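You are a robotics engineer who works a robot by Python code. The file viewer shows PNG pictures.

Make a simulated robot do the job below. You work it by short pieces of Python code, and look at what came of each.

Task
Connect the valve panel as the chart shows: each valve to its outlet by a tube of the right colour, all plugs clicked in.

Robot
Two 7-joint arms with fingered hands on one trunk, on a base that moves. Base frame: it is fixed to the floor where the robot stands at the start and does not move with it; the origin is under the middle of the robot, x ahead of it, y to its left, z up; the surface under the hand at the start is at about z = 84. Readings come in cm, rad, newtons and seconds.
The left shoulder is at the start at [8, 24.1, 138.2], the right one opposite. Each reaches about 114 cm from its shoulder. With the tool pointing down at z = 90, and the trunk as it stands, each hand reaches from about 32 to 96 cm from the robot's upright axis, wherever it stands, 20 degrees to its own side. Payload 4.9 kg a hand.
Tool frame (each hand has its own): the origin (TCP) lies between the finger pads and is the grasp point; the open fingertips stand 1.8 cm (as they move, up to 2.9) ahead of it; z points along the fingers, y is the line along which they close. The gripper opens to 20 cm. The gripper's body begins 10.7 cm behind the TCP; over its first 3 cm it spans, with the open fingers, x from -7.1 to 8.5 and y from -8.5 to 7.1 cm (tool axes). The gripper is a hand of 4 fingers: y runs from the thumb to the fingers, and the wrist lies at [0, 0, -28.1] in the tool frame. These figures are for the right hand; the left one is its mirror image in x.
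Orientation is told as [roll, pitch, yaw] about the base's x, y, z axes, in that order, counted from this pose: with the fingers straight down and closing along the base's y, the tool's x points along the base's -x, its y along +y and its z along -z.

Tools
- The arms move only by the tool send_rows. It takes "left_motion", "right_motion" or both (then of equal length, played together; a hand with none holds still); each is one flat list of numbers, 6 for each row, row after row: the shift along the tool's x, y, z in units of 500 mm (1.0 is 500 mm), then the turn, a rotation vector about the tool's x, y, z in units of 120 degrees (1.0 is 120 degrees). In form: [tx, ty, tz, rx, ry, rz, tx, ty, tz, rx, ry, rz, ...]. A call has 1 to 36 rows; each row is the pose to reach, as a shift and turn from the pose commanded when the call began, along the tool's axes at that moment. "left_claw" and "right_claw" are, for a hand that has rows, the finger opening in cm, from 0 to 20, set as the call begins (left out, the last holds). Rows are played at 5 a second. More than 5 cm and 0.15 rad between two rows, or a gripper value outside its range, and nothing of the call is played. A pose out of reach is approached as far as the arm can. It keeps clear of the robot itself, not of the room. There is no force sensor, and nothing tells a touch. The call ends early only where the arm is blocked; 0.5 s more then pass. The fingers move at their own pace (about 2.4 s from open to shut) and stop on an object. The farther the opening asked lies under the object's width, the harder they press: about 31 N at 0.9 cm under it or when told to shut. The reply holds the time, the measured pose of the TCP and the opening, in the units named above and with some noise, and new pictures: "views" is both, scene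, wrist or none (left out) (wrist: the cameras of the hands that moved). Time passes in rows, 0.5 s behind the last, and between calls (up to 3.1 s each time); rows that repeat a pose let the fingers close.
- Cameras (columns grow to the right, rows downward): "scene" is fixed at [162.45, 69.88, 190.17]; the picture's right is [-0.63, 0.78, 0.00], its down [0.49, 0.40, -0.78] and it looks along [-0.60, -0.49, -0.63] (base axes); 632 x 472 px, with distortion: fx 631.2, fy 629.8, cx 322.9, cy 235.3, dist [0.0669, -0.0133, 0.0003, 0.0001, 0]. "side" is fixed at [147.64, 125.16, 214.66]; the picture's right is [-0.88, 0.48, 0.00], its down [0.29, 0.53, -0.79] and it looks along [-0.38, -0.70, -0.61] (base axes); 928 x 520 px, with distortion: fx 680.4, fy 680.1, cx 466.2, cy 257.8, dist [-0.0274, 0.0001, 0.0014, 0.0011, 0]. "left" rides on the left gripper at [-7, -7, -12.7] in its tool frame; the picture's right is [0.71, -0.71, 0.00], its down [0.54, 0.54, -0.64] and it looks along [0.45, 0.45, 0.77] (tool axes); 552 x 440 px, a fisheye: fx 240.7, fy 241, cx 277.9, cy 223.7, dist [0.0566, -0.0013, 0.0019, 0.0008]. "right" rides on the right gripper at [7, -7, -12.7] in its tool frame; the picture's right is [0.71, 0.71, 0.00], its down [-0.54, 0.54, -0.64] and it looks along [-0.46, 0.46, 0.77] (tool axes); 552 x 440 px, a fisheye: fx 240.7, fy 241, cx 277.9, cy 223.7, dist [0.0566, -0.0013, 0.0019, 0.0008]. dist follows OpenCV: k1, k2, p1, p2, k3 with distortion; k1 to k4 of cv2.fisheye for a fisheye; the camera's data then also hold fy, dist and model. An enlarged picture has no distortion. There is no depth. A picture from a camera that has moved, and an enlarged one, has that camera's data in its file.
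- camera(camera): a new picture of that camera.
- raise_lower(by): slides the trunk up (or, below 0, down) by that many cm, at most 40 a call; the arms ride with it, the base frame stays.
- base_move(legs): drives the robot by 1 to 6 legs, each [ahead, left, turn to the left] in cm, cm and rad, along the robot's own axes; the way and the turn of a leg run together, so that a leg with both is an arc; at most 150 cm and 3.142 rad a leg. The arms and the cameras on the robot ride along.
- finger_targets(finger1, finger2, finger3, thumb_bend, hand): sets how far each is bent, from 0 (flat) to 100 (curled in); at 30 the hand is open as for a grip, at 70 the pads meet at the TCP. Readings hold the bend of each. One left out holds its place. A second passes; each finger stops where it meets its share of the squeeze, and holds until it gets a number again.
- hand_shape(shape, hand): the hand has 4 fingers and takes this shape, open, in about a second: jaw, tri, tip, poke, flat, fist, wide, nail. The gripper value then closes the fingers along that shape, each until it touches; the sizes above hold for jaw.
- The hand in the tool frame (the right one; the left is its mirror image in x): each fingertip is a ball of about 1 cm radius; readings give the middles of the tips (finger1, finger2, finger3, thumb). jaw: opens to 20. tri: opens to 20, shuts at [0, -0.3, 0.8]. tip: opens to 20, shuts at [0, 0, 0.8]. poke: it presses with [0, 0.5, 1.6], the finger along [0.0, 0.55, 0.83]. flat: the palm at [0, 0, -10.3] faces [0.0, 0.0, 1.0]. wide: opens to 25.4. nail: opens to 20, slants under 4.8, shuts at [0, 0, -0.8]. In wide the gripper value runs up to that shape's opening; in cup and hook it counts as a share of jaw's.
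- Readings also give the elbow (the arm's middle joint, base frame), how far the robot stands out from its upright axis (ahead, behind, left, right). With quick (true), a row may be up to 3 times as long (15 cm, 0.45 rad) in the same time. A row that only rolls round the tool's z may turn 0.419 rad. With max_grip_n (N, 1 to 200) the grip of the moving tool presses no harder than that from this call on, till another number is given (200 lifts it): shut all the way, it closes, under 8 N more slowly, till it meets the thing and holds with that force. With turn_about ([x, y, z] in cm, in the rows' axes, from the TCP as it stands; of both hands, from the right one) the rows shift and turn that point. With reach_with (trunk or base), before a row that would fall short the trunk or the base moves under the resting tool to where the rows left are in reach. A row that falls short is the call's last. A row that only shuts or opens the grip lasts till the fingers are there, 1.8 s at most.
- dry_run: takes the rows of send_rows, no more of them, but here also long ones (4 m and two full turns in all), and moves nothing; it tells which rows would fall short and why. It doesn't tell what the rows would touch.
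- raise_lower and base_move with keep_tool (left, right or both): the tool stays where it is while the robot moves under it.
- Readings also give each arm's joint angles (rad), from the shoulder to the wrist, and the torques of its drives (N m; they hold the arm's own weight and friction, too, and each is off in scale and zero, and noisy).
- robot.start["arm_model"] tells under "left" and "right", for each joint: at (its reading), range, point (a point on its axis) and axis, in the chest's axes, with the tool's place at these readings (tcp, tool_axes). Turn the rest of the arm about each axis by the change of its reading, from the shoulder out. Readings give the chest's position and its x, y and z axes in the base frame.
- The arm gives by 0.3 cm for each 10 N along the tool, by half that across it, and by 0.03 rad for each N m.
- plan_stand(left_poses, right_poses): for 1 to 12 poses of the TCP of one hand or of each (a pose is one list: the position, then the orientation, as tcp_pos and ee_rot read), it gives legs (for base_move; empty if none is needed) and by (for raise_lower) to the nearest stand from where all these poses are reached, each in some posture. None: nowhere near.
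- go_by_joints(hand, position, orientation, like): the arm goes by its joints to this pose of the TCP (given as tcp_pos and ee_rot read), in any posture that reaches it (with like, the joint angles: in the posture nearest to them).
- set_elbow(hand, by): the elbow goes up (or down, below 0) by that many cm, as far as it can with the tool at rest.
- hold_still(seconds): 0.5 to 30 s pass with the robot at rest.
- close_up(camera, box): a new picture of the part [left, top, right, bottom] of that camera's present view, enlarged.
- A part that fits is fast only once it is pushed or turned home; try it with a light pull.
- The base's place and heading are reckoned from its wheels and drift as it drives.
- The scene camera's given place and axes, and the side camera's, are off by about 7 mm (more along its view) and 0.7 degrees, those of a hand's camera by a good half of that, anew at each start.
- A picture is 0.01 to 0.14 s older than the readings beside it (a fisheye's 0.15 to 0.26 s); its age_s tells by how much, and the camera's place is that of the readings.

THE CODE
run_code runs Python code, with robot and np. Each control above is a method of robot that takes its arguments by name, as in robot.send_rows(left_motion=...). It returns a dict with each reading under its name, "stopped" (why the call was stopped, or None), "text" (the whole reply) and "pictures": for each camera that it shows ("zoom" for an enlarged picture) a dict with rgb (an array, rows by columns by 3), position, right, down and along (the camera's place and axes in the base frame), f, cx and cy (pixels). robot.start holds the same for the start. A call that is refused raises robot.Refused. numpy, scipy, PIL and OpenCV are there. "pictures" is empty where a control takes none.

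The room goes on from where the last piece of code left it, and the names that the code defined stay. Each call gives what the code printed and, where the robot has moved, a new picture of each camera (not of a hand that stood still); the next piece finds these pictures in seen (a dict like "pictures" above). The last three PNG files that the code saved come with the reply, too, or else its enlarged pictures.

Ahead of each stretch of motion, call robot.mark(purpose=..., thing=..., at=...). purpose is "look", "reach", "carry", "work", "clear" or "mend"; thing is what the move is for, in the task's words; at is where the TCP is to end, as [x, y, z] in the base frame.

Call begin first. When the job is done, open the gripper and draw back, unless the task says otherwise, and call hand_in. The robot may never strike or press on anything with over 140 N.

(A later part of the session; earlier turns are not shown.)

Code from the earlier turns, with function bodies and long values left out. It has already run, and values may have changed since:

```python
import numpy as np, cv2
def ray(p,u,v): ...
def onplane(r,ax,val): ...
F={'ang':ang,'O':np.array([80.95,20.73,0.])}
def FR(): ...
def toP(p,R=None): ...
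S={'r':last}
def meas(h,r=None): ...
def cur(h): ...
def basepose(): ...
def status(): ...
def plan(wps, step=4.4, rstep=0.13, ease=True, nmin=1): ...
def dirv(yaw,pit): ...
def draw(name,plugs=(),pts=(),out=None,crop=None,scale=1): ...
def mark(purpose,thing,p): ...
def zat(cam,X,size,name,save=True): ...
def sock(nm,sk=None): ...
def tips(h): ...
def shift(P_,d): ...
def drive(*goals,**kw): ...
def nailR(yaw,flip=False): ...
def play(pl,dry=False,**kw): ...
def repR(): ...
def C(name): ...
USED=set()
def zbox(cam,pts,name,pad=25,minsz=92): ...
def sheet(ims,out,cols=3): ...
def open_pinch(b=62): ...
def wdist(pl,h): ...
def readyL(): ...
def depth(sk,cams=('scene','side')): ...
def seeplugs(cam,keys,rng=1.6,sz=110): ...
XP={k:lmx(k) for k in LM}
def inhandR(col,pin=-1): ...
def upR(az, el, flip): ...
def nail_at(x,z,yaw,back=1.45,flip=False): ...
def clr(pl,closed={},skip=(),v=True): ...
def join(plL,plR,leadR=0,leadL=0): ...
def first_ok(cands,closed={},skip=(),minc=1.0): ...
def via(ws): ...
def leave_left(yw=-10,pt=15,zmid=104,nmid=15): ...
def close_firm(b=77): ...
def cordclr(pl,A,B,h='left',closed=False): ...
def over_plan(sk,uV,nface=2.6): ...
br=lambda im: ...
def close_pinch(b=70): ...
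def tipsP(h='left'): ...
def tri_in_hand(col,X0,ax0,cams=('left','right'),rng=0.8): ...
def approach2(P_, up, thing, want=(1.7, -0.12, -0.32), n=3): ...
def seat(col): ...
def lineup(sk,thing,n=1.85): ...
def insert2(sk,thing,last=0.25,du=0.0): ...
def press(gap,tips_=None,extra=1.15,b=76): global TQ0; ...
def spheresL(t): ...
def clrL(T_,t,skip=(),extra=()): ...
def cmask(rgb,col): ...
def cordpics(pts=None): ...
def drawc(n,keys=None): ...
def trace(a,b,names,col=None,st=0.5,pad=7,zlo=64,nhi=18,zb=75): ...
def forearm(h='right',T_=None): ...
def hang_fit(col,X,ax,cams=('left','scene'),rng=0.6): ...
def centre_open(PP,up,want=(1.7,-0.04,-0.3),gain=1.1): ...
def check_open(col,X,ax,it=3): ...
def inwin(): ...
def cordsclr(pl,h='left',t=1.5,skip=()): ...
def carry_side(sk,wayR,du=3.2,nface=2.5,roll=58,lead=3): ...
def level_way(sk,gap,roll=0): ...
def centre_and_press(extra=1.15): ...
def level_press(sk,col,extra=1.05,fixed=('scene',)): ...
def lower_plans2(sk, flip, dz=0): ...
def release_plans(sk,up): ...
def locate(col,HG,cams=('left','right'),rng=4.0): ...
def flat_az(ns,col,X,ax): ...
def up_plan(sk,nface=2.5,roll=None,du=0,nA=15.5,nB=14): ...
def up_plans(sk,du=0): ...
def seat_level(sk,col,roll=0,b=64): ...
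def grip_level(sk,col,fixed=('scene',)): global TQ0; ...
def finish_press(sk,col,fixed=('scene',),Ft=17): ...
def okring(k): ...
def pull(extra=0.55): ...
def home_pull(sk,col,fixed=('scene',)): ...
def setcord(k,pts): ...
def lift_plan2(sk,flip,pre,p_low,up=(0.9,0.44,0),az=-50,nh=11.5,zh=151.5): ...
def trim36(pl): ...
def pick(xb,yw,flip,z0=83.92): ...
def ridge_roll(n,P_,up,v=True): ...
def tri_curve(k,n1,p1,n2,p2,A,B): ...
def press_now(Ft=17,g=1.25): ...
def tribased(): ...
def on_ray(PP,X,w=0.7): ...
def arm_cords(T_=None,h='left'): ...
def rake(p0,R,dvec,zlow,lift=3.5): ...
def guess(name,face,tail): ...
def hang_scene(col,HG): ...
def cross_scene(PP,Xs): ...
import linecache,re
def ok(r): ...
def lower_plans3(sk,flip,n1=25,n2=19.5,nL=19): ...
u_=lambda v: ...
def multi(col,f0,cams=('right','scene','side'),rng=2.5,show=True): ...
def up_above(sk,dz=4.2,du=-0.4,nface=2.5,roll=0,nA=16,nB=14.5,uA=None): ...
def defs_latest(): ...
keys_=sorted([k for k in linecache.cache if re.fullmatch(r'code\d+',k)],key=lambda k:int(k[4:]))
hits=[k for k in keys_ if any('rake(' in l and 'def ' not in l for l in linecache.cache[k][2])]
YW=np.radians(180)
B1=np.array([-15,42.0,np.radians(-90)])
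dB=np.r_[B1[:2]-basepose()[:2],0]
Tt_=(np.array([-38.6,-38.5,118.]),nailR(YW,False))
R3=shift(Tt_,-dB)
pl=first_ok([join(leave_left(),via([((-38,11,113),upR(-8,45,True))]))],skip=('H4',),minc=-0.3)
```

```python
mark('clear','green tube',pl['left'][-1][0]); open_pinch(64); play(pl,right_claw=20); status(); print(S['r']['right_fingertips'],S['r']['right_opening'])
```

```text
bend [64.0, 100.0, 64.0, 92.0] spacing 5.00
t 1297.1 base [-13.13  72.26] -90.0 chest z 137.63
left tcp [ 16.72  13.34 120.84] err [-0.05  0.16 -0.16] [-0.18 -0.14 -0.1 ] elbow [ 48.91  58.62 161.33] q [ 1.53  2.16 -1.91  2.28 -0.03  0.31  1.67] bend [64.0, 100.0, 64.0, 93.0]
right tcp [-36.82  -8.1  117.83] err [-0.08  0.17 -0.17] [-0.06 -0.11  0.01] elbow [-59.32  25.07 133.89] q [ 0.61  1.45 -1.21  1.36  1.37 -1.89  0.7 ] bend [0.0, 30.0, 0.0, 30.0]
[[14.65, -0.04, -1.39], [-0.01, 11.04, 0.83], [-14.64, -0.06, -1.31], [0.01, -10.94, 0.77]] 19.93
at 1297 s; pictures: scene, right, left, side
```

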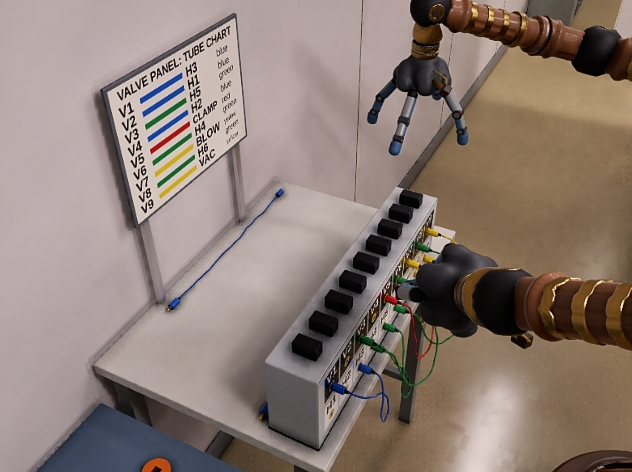

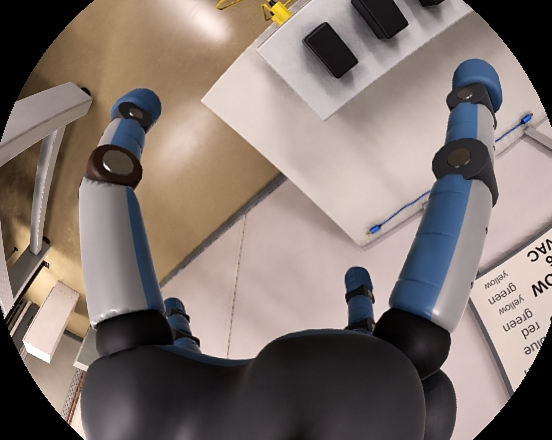

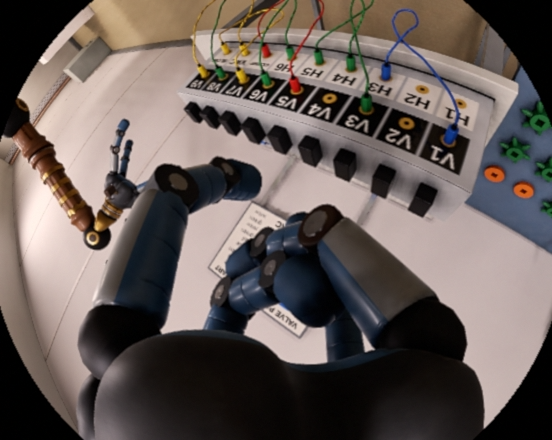

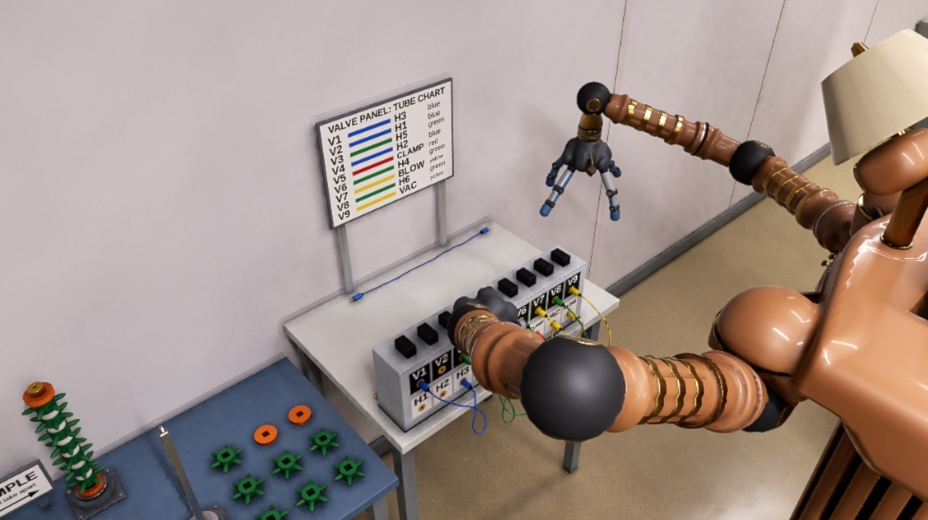

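```python
for k_ in ('H3','H4','H5','V3','V6'): depth(k_,('scene',))
ns=cordpics(); trace('V6','H4',['cscene','cside','cleft'],nhi=20,zb=79); trace('V3','H5',['cscene','cside','cleft'],nhi=14,zb=78)
sheet([drawc('cscene'),drawc('cside'),drawc('cleft')],'a',3)
THING='blue tube'; mark('reach',THING,Tt_[0]); r=drive(B1); print(r.get('stopped')); status()
```

```text
H3 ['scene gap 0.04 ax [-0.4  0.8] n70']
H4 ['scene gap 0.05 ax [-0.7  0.9] n59']
H5 ['scene gap 0.06 ax [ 0.9 -0.2] n64']
V3 ['scene gap 0.04 ax [-0.2  0.9] n72']
V6 ['scene gap 0.09 ax [-0.1  0.2] n42']
V6 len 58.0 bad 0.25 
 [[-6.1, 3.8, 97.8], [-2.9, 5.4, 98.9], [1.1, 7.5, 95.7], [4.6, 6.1, 92.5], [7.6, 7.8, 88.5], [7.2, 9.0, 84.5], [4.5, 7.1, 83.0], [2.4, 5.7, 79.0], [2.6, 8.1, 75.5], [4.1, 7.5, 73.6], [5.5, 7.3, 77.5], [5.8, 7.6, 81.0], [6.6, 6.9, 85.0], [6.6, 4.0, 88.7]]
V3 len 50.2 bad 0.16 
 [[12.9, 3.7, 97.2], [11.2, 5.5, 94.5], [8.9, 7.4, 91.0], [8.0, 8.4, 87.5], [7.3, 9.2, 84.0], [6.1, 9.2, 81.0], [3.4, 8.8, 77.5], [4.2, 8.0, 74.2], [5.5, 7.5, 76.5], [5.6, 7.4, 79.5], [6.3, 7.3, 83.0], [6.7, 7.2, 86.5], [3.5, 5.8, 90.0], [0.3, 3.7, 89.3]]
None
t 1300.9 base [-14.82  42.79] -89.8 chest z 137.49
left tcp [ 15.39 -15.97 120.89] err [0. 0. 0.] [0. 0. 0.] elbow [ 47.93  29.84 160.24] q [ 1.55  2.13 -1.88  2.28 -0.15  0.31  1.78] bend [64.0, 100.0, 64.0, 93.0]
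right tcp [-38.18 -37.79 117.93] err [0. 0. 0.] [0. 0. 0.] elbow [-60.76  -4.54 133.76] q [ 0.61  1.45 -1.21  1.37  1.37 -1.89  0.7 ] bend [0.0, 30.0, 0.0, 30.0]
at 1301 s; pictures: scene, right, left, side, a.png
```

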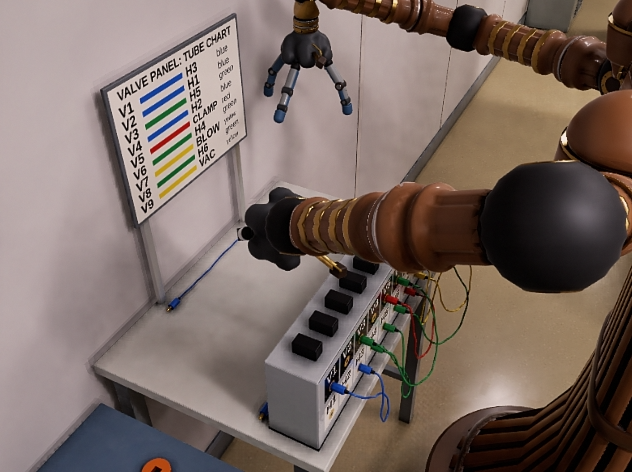

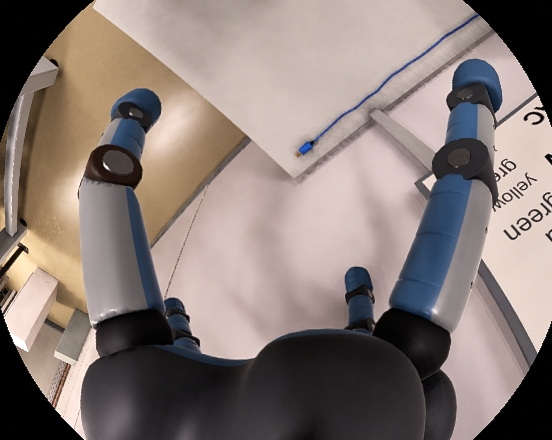

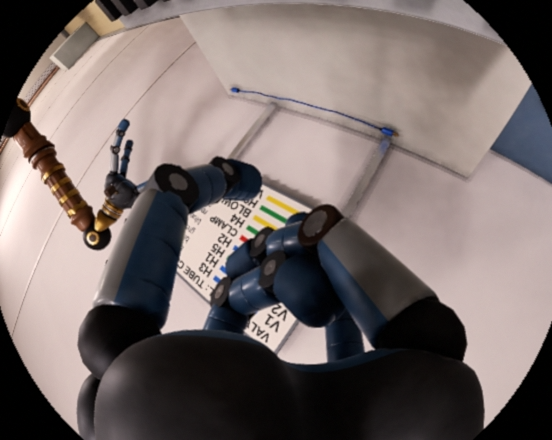

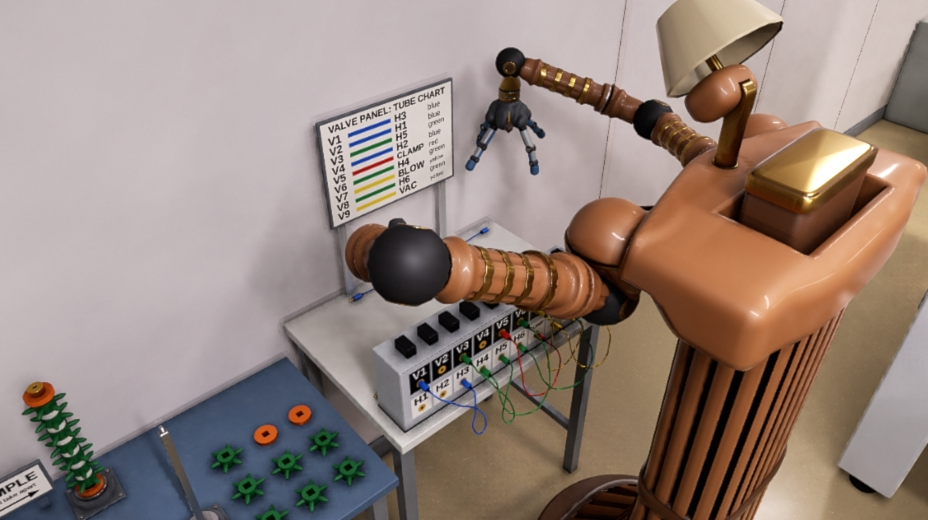

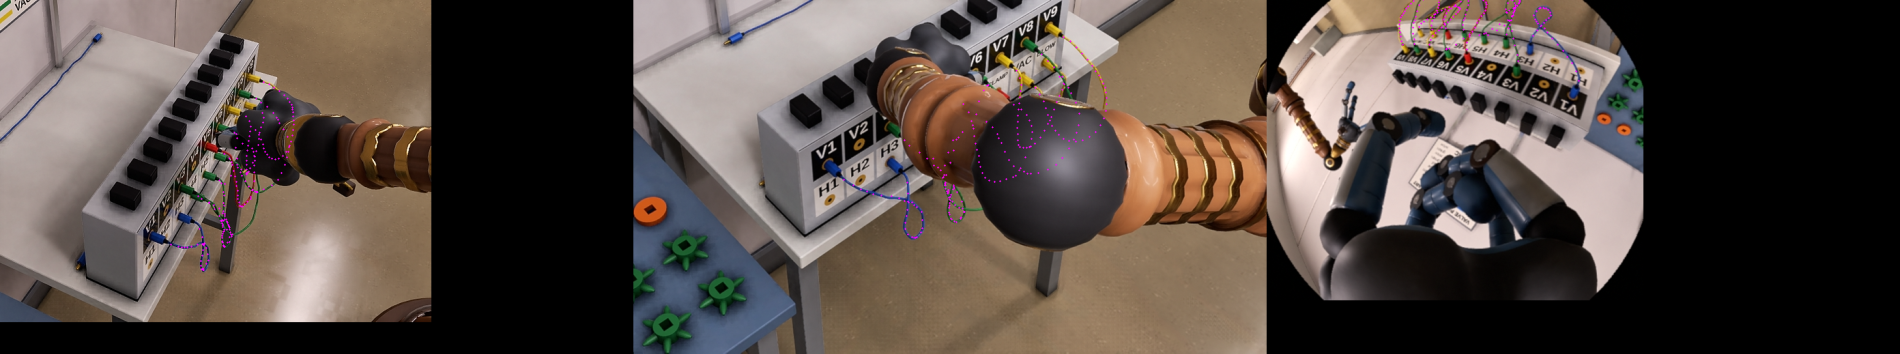

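```python
o=seeplugs('right',['b1R'],sz=70); d=o['b1R'][:2]-XP['b1R'][:2]; print(d)
zbox('scene',[np.array(p,float) for p in [[-10,2,100],[16,2,100],[-10,12,70],[16,12,70]]],'cscene',pad=6); zbox('side',[np.array(p,float) for p in [[-10,2,100],[16,2,100],[-10,12,70],[16,12,70]]],'cside',pad=6)
sheet([C('cscene')['rgb'],C('cside')['rgb']],'b',2)
```

```text
b1R ['pb1R'] b [-41.03 -48.13  84.61] yaw -179.7 pitch -0.0 roll 0 ['89/95']
   d [-0.84  1.32]
[-0.84  1.32]
at 1301 s; pictures: a.png, b.png
```

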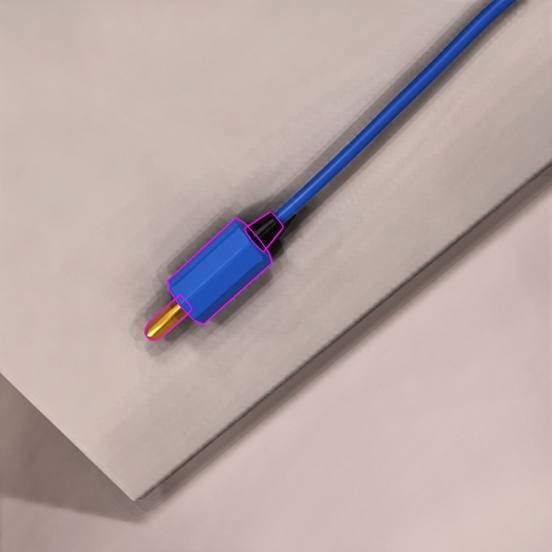

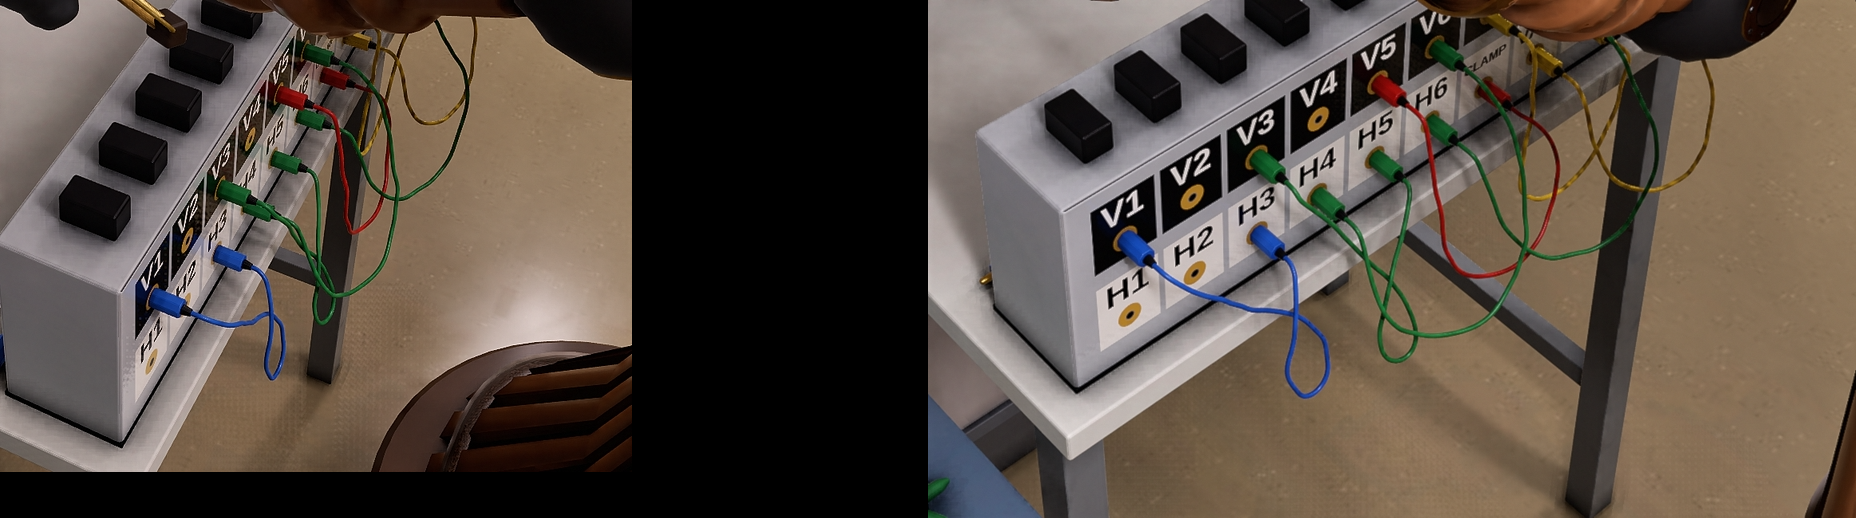

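```python
tri_curve('V6','cscene',[(335,58),(358,70),(378,110),(392,160),(398,205),(388,250),(362,285),(335,294),(315,275),(302,240),(285,220),(272,214)],'cside',[(535,68),(562,105),(585,160),(598,215),(595,265),(572,310),(530,333),(490,334),(458,310),(440,265),(428,232),(415,218)],sock('V6')+[0,3.6,0],sock('H4')+[0,3.6,0])
tri_curve('V3','cscene',[(253,200),(280,220),(305,250),(327,275),(335,300),(328,322),(317,315),(316,285),(320,240),(319,195),(308,170)],'cside',[(358,180),(385,208),(425,245),(465,285),(487,330),(478,358),(458,352),(452,325),(462,280),(478,230),(483,195),(474,180)],sock('V3')+[0,3.6,0],sock('H5')+[0,3.6,0])
for q in ((135,499),(350,330),(548,163),(2,375)): print(onplane(ray(C('pb1R'),*q),2,83.85)-np.r_[d,0])
for q in ((300,200),(400,108),(500,8)): print('cord',onplane(ray(C('pb1R'),*q),2,84.2)-np.r_[d,0])
F['O']=F['O']-FR()@np.array([-d[0],-d[1],0]); status()
oL=seeplugs('left',['b1L'],sz=70)
```

```text
len 50.7 [[-6.4, 3.4, 97.7], [-5.4, 5.8, 98.0], [-6.9, 7.1, 93.9], [-8.0, 8.2, 89.4], [-8.6, 9.2, 85.4], [-7.9, 10.3, 82.3], [-6.9, 11.0, 79.2], [-5.1, 11.1, 76.8], [-2.0, 10.8, 75.9], [2.2, 9.7, 77.4], [5.2, 7.9, 80.6], [6.2, 6.5, 84.7], [6.3, 5.0, 87.7], [5.7, 2.8, 88.0]]
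len 44.1 [[12.3, 3.1, 96.9], [11.5, 4.5, 95.2], [8.6, 5.2, 90.3], [4.8, 5.7, 83.9], [3.1, 7.0, 80.1], [2.6, 8.1, 77.1], [4.0, 8.7, 75.4], [5.7, 7.9, 77.1], [5.8, 7.4, 80.4], [4.8, 7.0, 82.5], [3.5, 6.6, 84.4], [1.9, 5.8, 85.8], [0.6, 5.0, 87.4], [-0.0, 3.8, 88.8]]
[-45.73 -53.5   83.85]
[-37.47 -53.82  83.85]
[-30.61 -53.81  83.85]
[-45.73 -47.57  83.85]
cord [-36.07 -49.63  84.2 ]
cord [-32.61 -49.59  84.2 ]
cord [-29.27 -49.39  84.2 ]
t 1300.9 base [-13.98  41.47] -89.8 chest z 137.49
left tcp [ 16.24 -17.29 120.89] err [0. 0. 0.] [0. 0. 0.] elbow [ 48.77  28.52 160.24] q [ 1.55  2.13 -1.88  2.28 -0.15  0.31  1.78] bend [64.0, 100.0, 64.0, 93.0]
right tcp [-37.34 -39.11 117.93] err [0. 0. 0.] [0. 0. 0.] elbow [-59.92  -5.86 133.76] q [ 0.61  1.45 -1.21  1.37  1.37 -1.89  0.7 ] bend [0.0, 30.0, 0.0, 30.0]
b1L ['pb1L'] b [ 13.32 -49.88  84.61] yaw 0.6 pitch 0.0 roll 0 ['68/75']
   d [-0.13 -1.41]
at 1301 s; pictures: a.png
```

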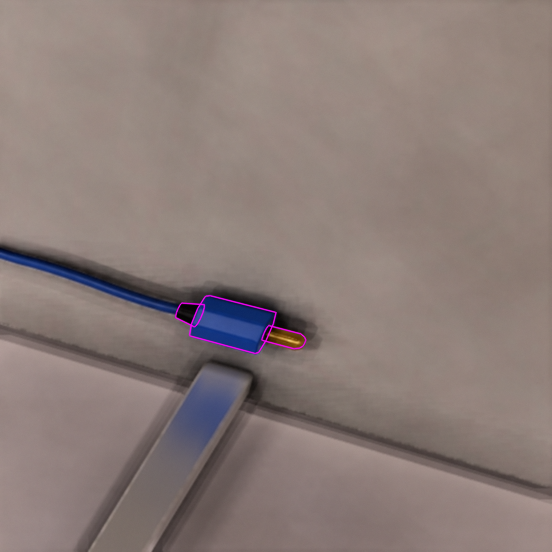

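```python
Rn=nailR(YW,False); T91=(np.array([-38.55,-39.9,91.]),Rn)
pl=plan({'right':[T91]}); print(wdist(pl,'right')); pl=first_ok([pl])
if pl: mark('reach',THING,[-38.55,-40.4,86]); play(pl); repR(); forearm()
```

```text
[73. 73. 73. 73. 74. 74. 75. 76.]
rows 8 every row is in reach
right wall 6.9 (row 7, at [ 0.   6.3 -4.6]); table 7.0 (row 7, at [ 0.   2.3 -0.8]); chart 8.5 (row 3, at [12.1  0.  -5. ])
candidate 0
tcp [-38.71 -40.03  90.97] err [-0.16 -0.13 -0.03] tips z [92.35 90.13 92.29 90.21] [ -0.01  11.04   0.83   0.01 -10.94   0.77] open 19.93 tq [-0.96 35.52 13.17  4.13 -0.09  0.11  0.05]
forearm axis to ['panel 27.4', 'blocks 27.7', 'chart 16.1'] elbow [-59.42  -3.47 122.47]
at 1303 s; pictures: scene, right, side
```

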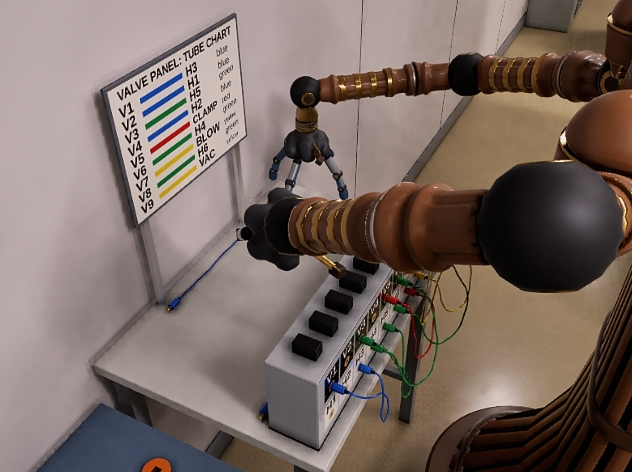

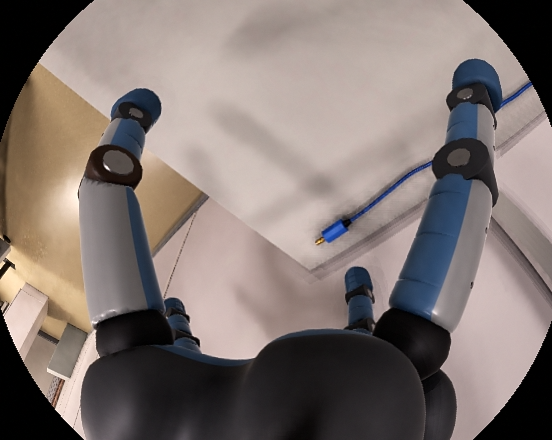

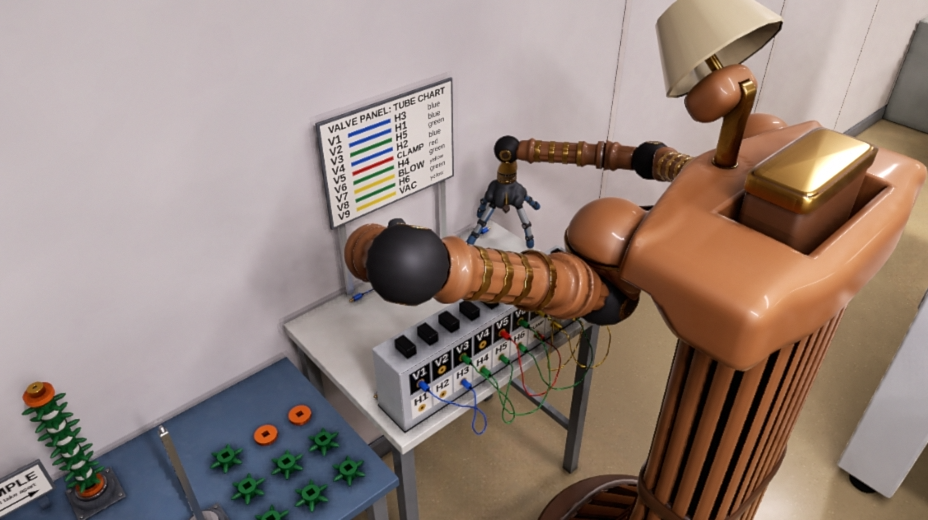

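```python
o=seeplugs('right',['b1R']); xb=o['b1R']; print(tips('right'))
zat('side',xb[:3]+[0,0,3],90,'q2',0); zat('scene',xb[:3]+[0,0,3],90,'q1',0); sheet([C('q1')['rgb'],C('q2')['rgb']],'b',2)
```

```text
b1R ['pb1R'] b [-40.04 -49.54  84.61] yaw -179.4 pitch -0.0 roll 0 ['101/107']
   d [ 0.15 -0.09]
[[-24.06 -39.93  92.35]
 [-38.68 -51.07  90.13]
 [-53.35 -40.03  92.29]
 [-38.75 -29.09  90.21]]
at 1303 s; pictures: a.png, b.png
```

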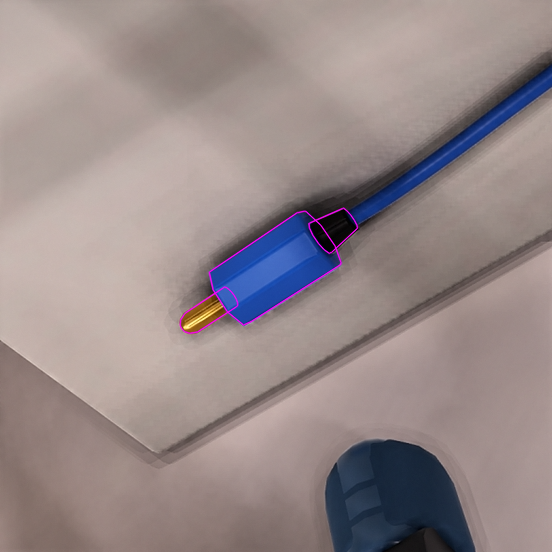

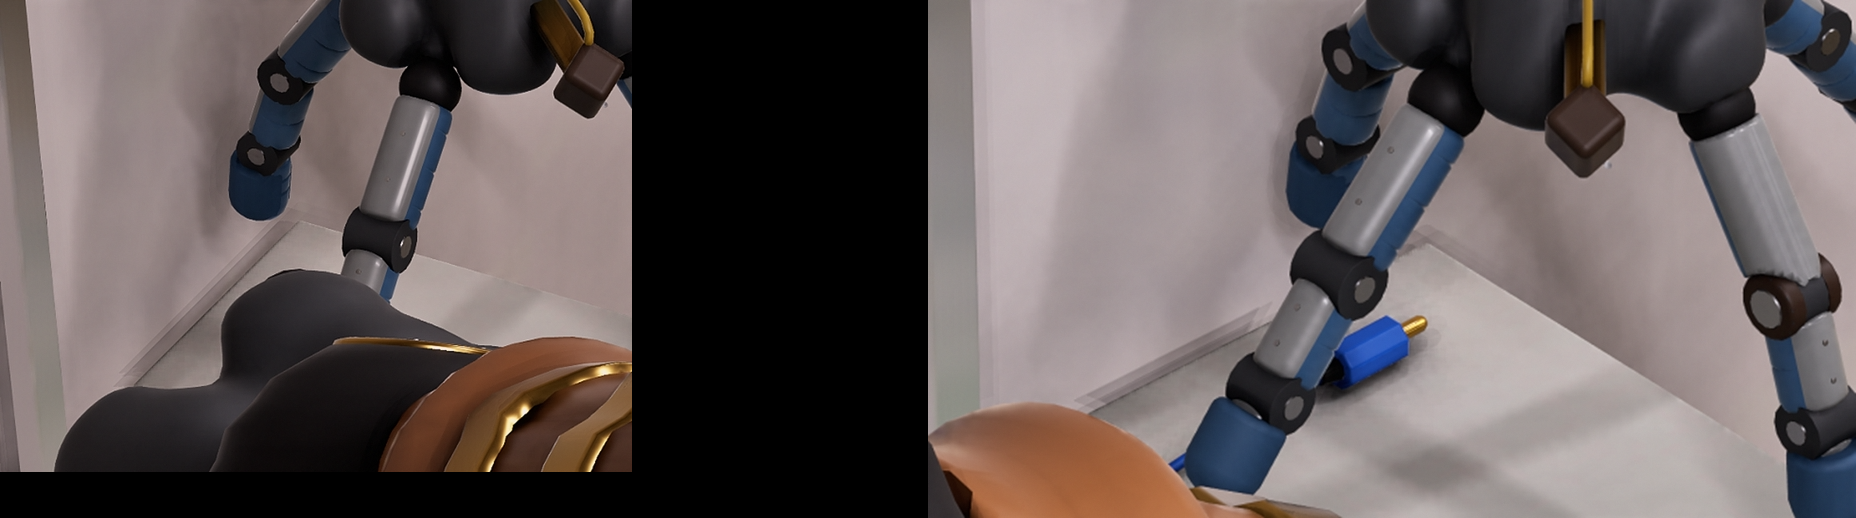

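```python
pl=rake([-37.95,-40.52],Rn,[0.5,6.6],85.8); pl=first_ok([pl],minc=-0.5)
if pl: mark('work',THING,[-37.5,-33.9,86]); play(pl); repR()
```

```text
rows 15 every row is in reach
right table 1.8 (row 3, at [ 0.   2.3 -0.8]); wall 6.3 (row 0, at [ 0.   6.3 -4.6]); post2 8.5 (row 0, at [12.1  0.  -5. ])
candidate 0
tcp [-37.27 -35.43  89.24] err [ 0.28 -0.21 -0.06] tips z [90.64 88.42 90.54 88.51] [ -0.01  11.04   0.83   0.04 -10.92   0.72] open 20.03 tq [-1.2  33.39 13.72  4.39 -0.02  0.02  0.02]
at 1306 s; pictures: scene, right, side
```

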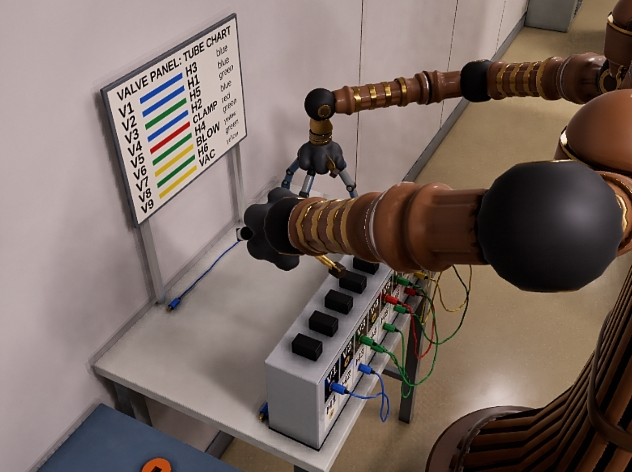

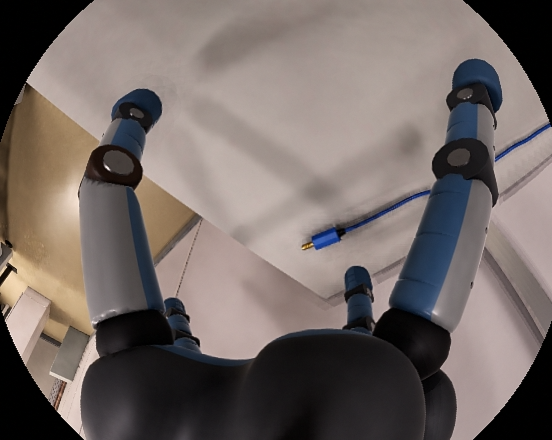

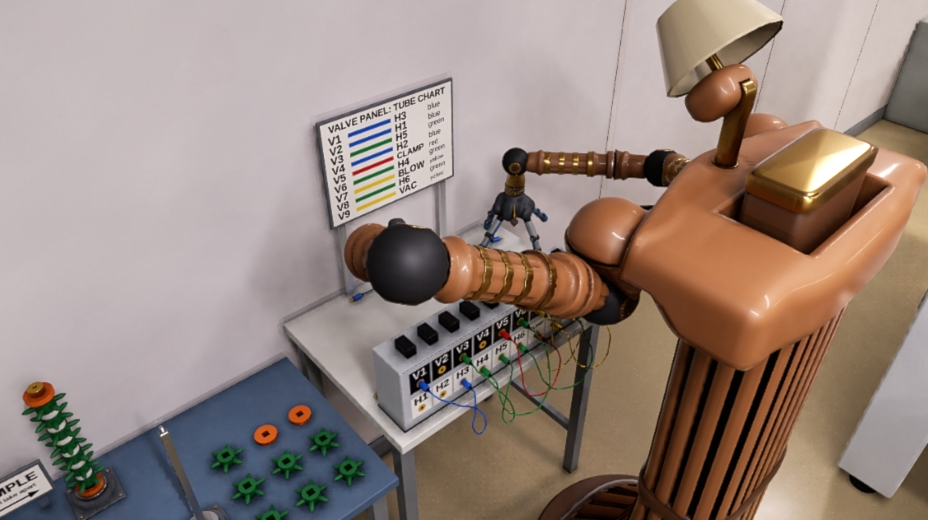

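```python
zat('right',[-38,-43,84.6],150,'a',0); sheet([C('a')['rgb']],'a',1)
```

```text
at 1306 s; pictures: a.png
```

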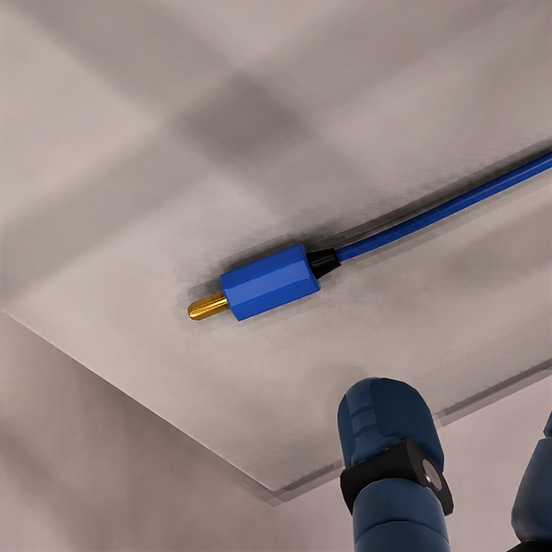

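```python
XP['b1R']=guess('a',(229,298),(312,268)); print(XP['b1R']); o=seeplugs('right',['b1R'],rng=0.8); xb=o['b1R']; XP['b1R']=xb.copy(); YW=xb[3]
pl=plan({'right':[nail_at(xb,88.3,YW)]},step=1.0,nmin=10); pl=first_ok([pl]); print(wdist(pl,'right'),len(pl['right']),[T_[0].round(1).tolist() for T_ in pl['right']])
clr({'right':[nail_at(xb,83.9,YW)]}); T_=nail_at(xb,83.9,YW); print(T_[0]+T_[1]@[14.65,0,-1.4])
```

```text
[-39.49 -43.23  84.61   2.84   0.     0.  ]
b1R ['pb1R'] b [-39.44 -43.24  84.61] yaw 165.1 pitch -0.0 roll -0 ['116/119']
   d [ 0.06 -0.01]
rows 10 every row is in reach
right post2 1.7 (row 9, at [14.6  0.  -1. ]); wall 3.4 (row 9, at [ 0.   6.3 -4.6]); table 4.2 (row 9, at [ 0.   2.3 -0.8])
candidate 0
[72. 73. 74. 75. 76. 77. 78. 79. 80. 80.] 10 [[-37.6, -35.7, 89.2], [-37.6, -36.6, 89.1], [-37.7, -37.6, 89.0], [-37.7, -38.6, 88.9], [-37.8, -39.5, 88.8], [-37.9, -40.5, 88.7], [-37.9, -41.4, 88.6], [-38.0, -42.4, 88.4], [-38.0, -43.3, 88.3], [-38.0, -43.6, 88.3]]
right table -0.1 (row 0, at [ 0.   2.3 -0.8]); post2 1.7 (row 0, at [14.6  0.  -1. ]); wall 3.4 (row 0, at [ 0.   6.3 -4.6])
[-23.88 -47.38  85.3 ]
at 1306 s; pictures: scene, side, a.png
```

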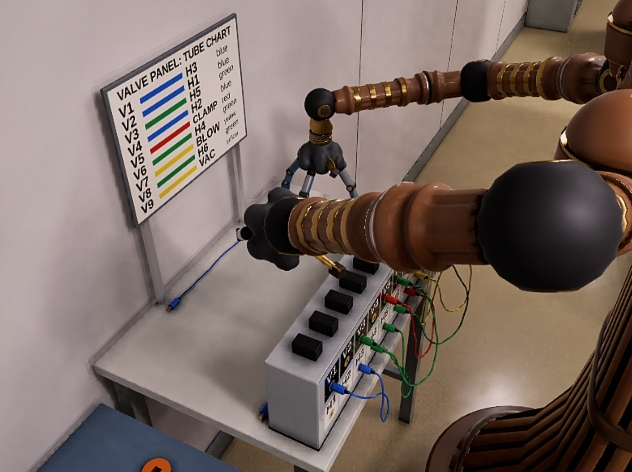

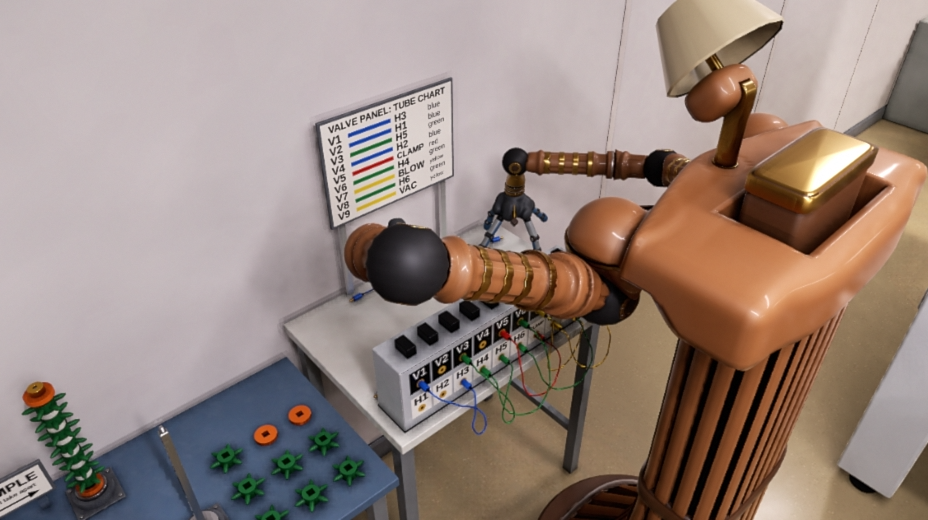

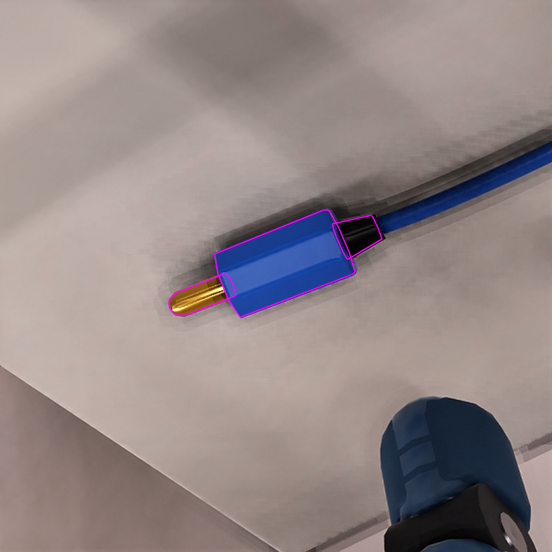

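```python
YW=np.radians(167)
pl=plan({'right':[nail_at(xb,88.3,YW)]},step=0.9,nmin=11); pl=first_ok([pl])
mark('reach',THING,nail_at(xb,84.1,YW)[0]); play(pl,right_claw=2.8); repR()
```

```text
rows 11 every row is in reach
right post2 2.2 (row 10, at [14.6  0.  -1. ]); wall 3.3 (row 10, at [ 0.   6.3 -4.6]); table 4.2 (row 10, at [ 0.   2.3 -0.8])
candidate 0
tcp [-37.95 -43.75  88.26] err [ 0.08 -0.13 -0.04] tips z [89.68 88.99 89.54 88.98] [ 0.01  2.56 -0.73 -0.01 -3.02 -0.72] open 4.29 tq [-1.84 37.06 11.69  4.18 -0.09  0.14  0.06]
at 1309 s; pictures: scene, right, side
```

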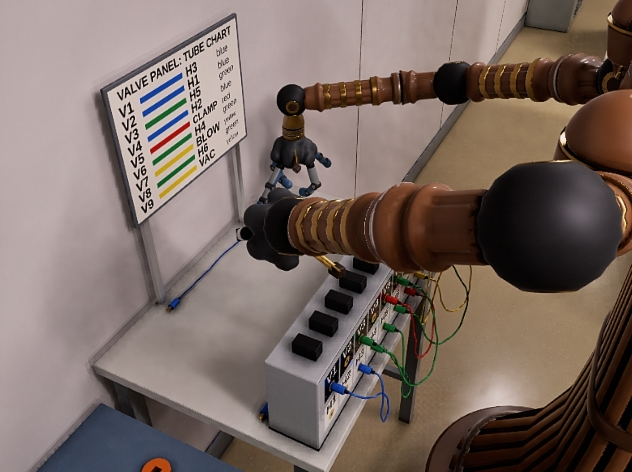

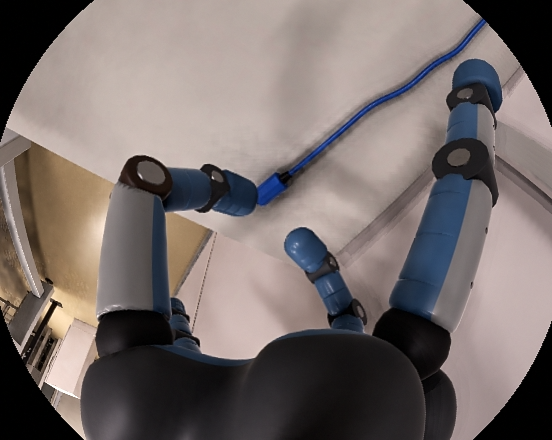

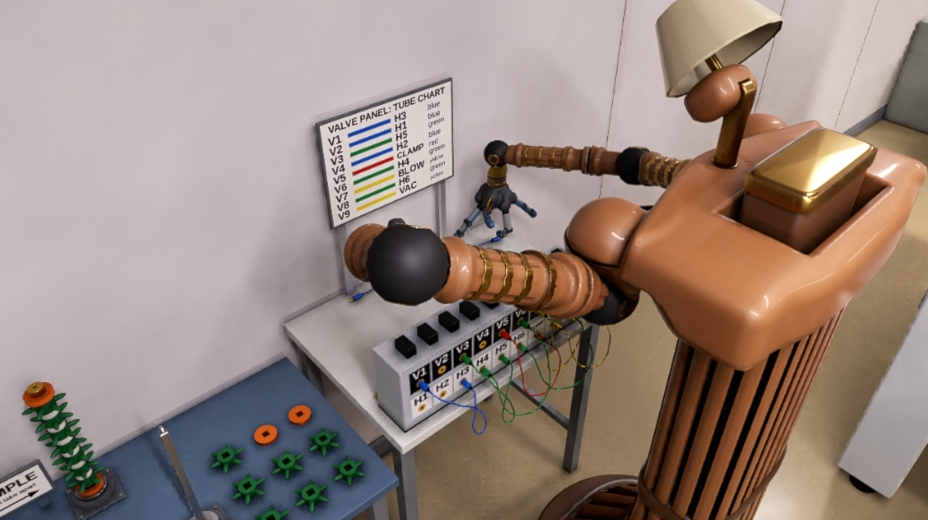

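```python
o=seeplugs('right',['b1R'],rng=0.6); print(o['b1R']-xb); repR()
```

```text
b1R ['pb1R'] b [-39.47 -43.07  84.61] yaw 165.0 pitch -0.0 roll -0 ['83/145']
   d [-0.03  0.17]
[-0.03  0.17  0.   -0.   -0.    0.  ]
tcp [-37.95 -43.75  88.26] err [ 0.08 -0.13 -0.04] tips z [89.68 88.99 89.54 88.98] [ 0.01  2.56 -0.73 -0.01 -3.02 -0.72] open 4.29 tq [-1.84 37.06 11.69  4.18 -0.09  0.14  0.06]
at 1309 s; pictures: a.png
```

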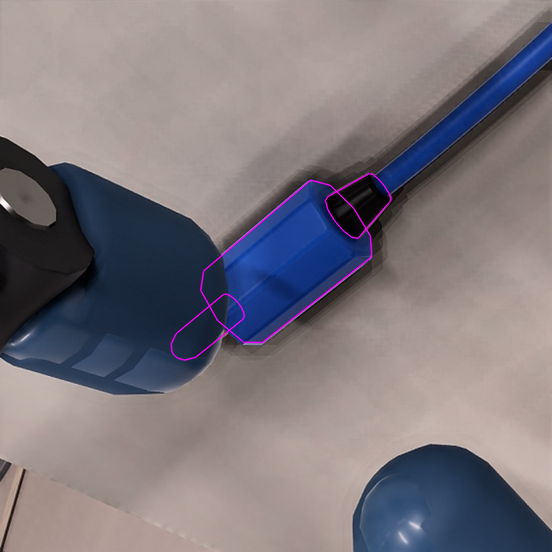

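```python
xb=(xb+o['b1R'])/2; xb2=xb.copy(); xb2[:3]+=0.15*dirv(xb[3],0)
okp=pick(xb2,YW,False,z0=83.88); print(okp)
```

```text
tcp [-38.23 -43.56  84.14] err [ 0.01 -0.13  0.26] tips z [85.43 85.06 85.33 85.03] [-0.02  2.31 -0.92  0.07 -2.33 -0.89] open 2.9 tq [-1.11 34.75  9.07  3.56 -0.08  0.18  0.04]
miss [-0.03 -0.07  0.26]
tcp [-38.23 -43.59  84.17] err [ 0.01 -0.17  0.29] tips z [85.46 85.01 85.63 85.13] [ 0.08  1.64 -0.84  0.03 -1.61 -0.96] open 1.5 tq [-0.96 33.22  8.7   3.47 -0.09  0.08  0.09]
tcp [-38.02 -43.56  86.98] err [ 0.22 -0.14 -0.1 ] tips z [86.75 87.83 86.64 87.8 ] [ 0.    1.46 -0.85 -0.04 -1.59 -0.82] open 1.24 tq [-0.94 37.7  11.33  4.77  0.01  0.05  0.01]
True
at 1313 s; pictures: scene, right, side
```

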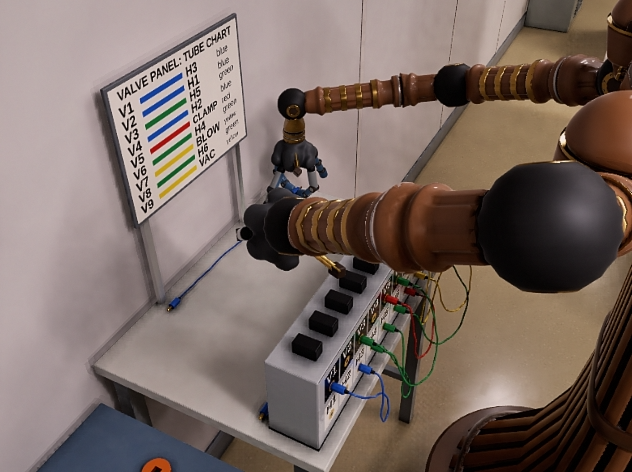

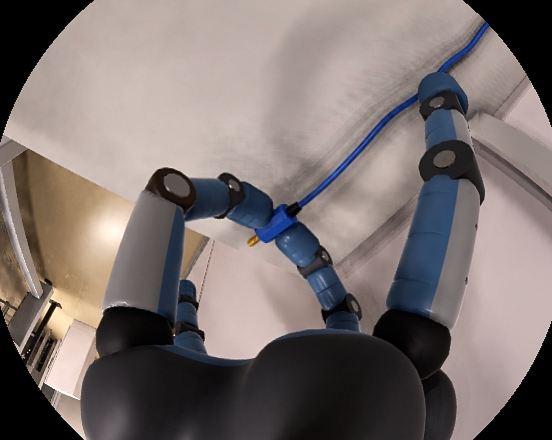

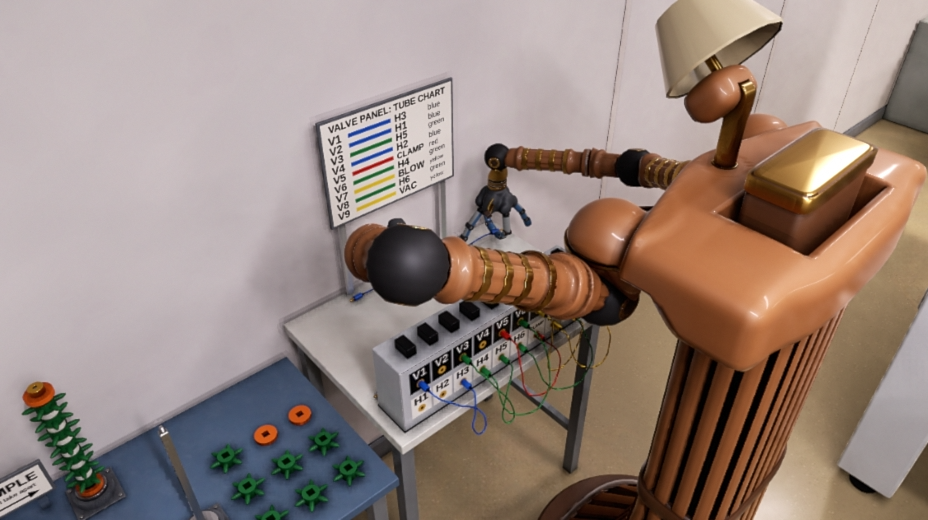

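```python
sheet([inhandR('b',pin=-1)],'a')
far=XP['b1L'][:3]
WW=[(np.array([-35.5,-39,95.5]),upR(178,80,False)),(np.array([-28,-36.3,110.]),upR(-130,55,False)),(np.array([-18,-35,121.]),upR(-88,37,False)),(np.array([-10,-34,126.]),upR(-65,28,False))]
pl=plan({'right':WW}); print(len(pl['right']),wdist(pl,'right'),[round(float(np.linalg.norm(p-far)),1) for p,_ in pl['right']])
pl2={'right':pl['right'],'left':[cur('left')]*len(pl['right'])}; clr(pl2,{'right':True})
pl=first_ok([pl],{'right':True},minc=0.5)
```

```text
plug centre in tool [ 0.07  0.01 -0.75] axis [-1.   -0.    0.02] open 1.24 tips [ 0.    1.46 -0.85 -0.04 -1.59 -0.82]
21 [79. 76. 74. 73. 71. 70. 68. 66. 64. 62. 60. 58. 56. 54. 53. 51. 50. 49. 48. 48. 48.] [51.7, 51.3, 51.0, 50.7, 50.5, 50.4, 50.4, 50.3, 50.2, 50.1, 50.1, 50.1, 50.0, 50.0, 50.0, 49.9, 49.9, 49.9, 49.8, 49.7, 49.7]
right post2 4.5 (row 0, at [12.6  0.  -1. ]); table 4.5 (row 0, at [12.6  0.  -1. ]); wall 4.5 (row 0, at [ 0.   6.3 -4.6])
left blocks 12.2 (row 0, at [ 0.  -4.5 -5. ]); panel 15.6 (row 0, at [ 0.  -4.5 -5. ]); V1 23.3 (row 0, at [ -7.   -7.  -12.7])
hands 22.1 (row 20)
rows 21 every row is in reach
right post2 4.5 (row 0, at [12.6  0.  -1. ]); table 4.5 (row 0, at [12.6  0.  -1. ]); wall 4.5 (row 0, at [ 0.   6.3 -4.6])
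candidate 0
at 1313 s; pictures: scene, side, a.png
```

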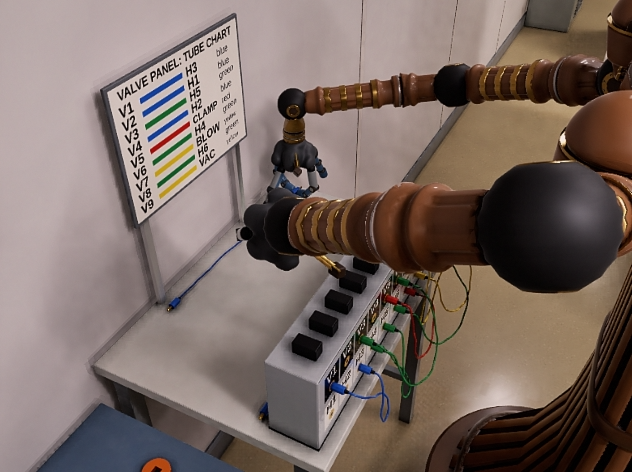

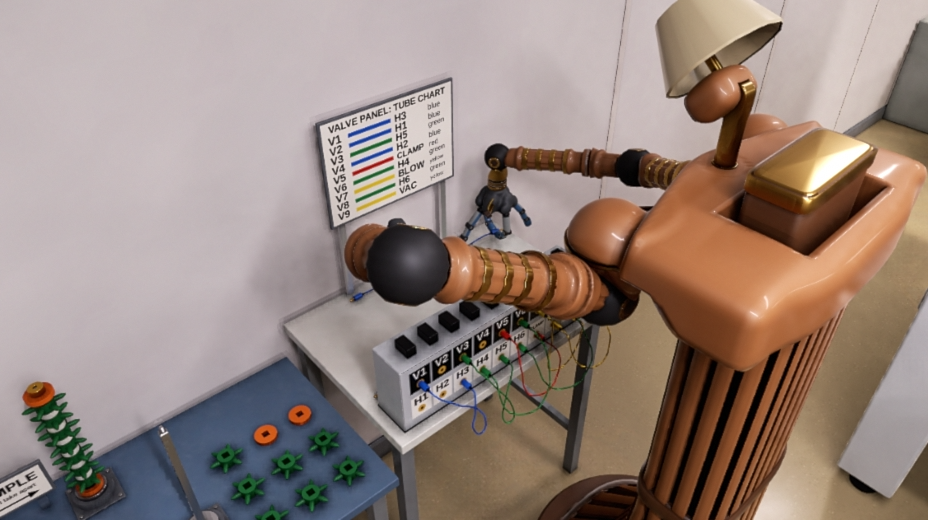

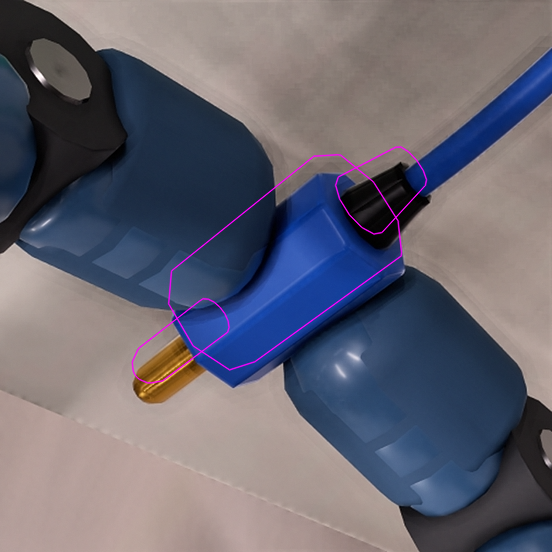

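```python
mark('carry',THING,WW[-1][0]); play(pl,right_claw=0,max_grip_n=12); repR()
if 0.8<S['r']['right_opening']<1.7:
    r=drive([0,71,np.radians(-90)],keep_tool='right'); print(r.get('stopped')); status(); repR()
```

```text
tcp [-10.11 -34.34 125.93] err [-0.11 -0.34 -0.07] tips z [115.49 126.34 135.91 126.33] [ 0.02  1.51 -0.91  0.05 -1.6  -0.94] open 1.24 tq [-1.57 27.39 15.27 -2.39 -1.77  0.39 -0.06]
None
t 1325.2 base [ 0.08 70.89] -90.3 chest z 137.65
left tcp [ 29.75  12.04 120.88] err [0. 0. 0.] [0. 0. 0.] elbow [ 62.1   57.95 160.49] q [ 1.54  2.13 -1.89  2.28 -0.15  0.31  1.78] bend [64.0, 100.0, 64.0, 93.0]
right tcp [-10.36 -34.14 125.98] err [0. 0. 0.] [0. 0. 0.] elbow [-42.89  22.95 147.1 ] q [ 0.53  1.82 -1.89  1.28  1.25 -0.34 -0.84] bend [26.0, 74.0, 26.0, 62.0]
tcp [-10.36 -34.14 125.98] err [0. 0. 0.] tips z [115.5  126.4  135.97 126.38] [-0.01  1.38 -0.87  0.05 -1.6  -0.94] open 1.12 tq [-0.36 38.8  14.62 -5.9  -0.64  1.43 -0.02]
at 1326 s; pictures: scene, right, left, side
```

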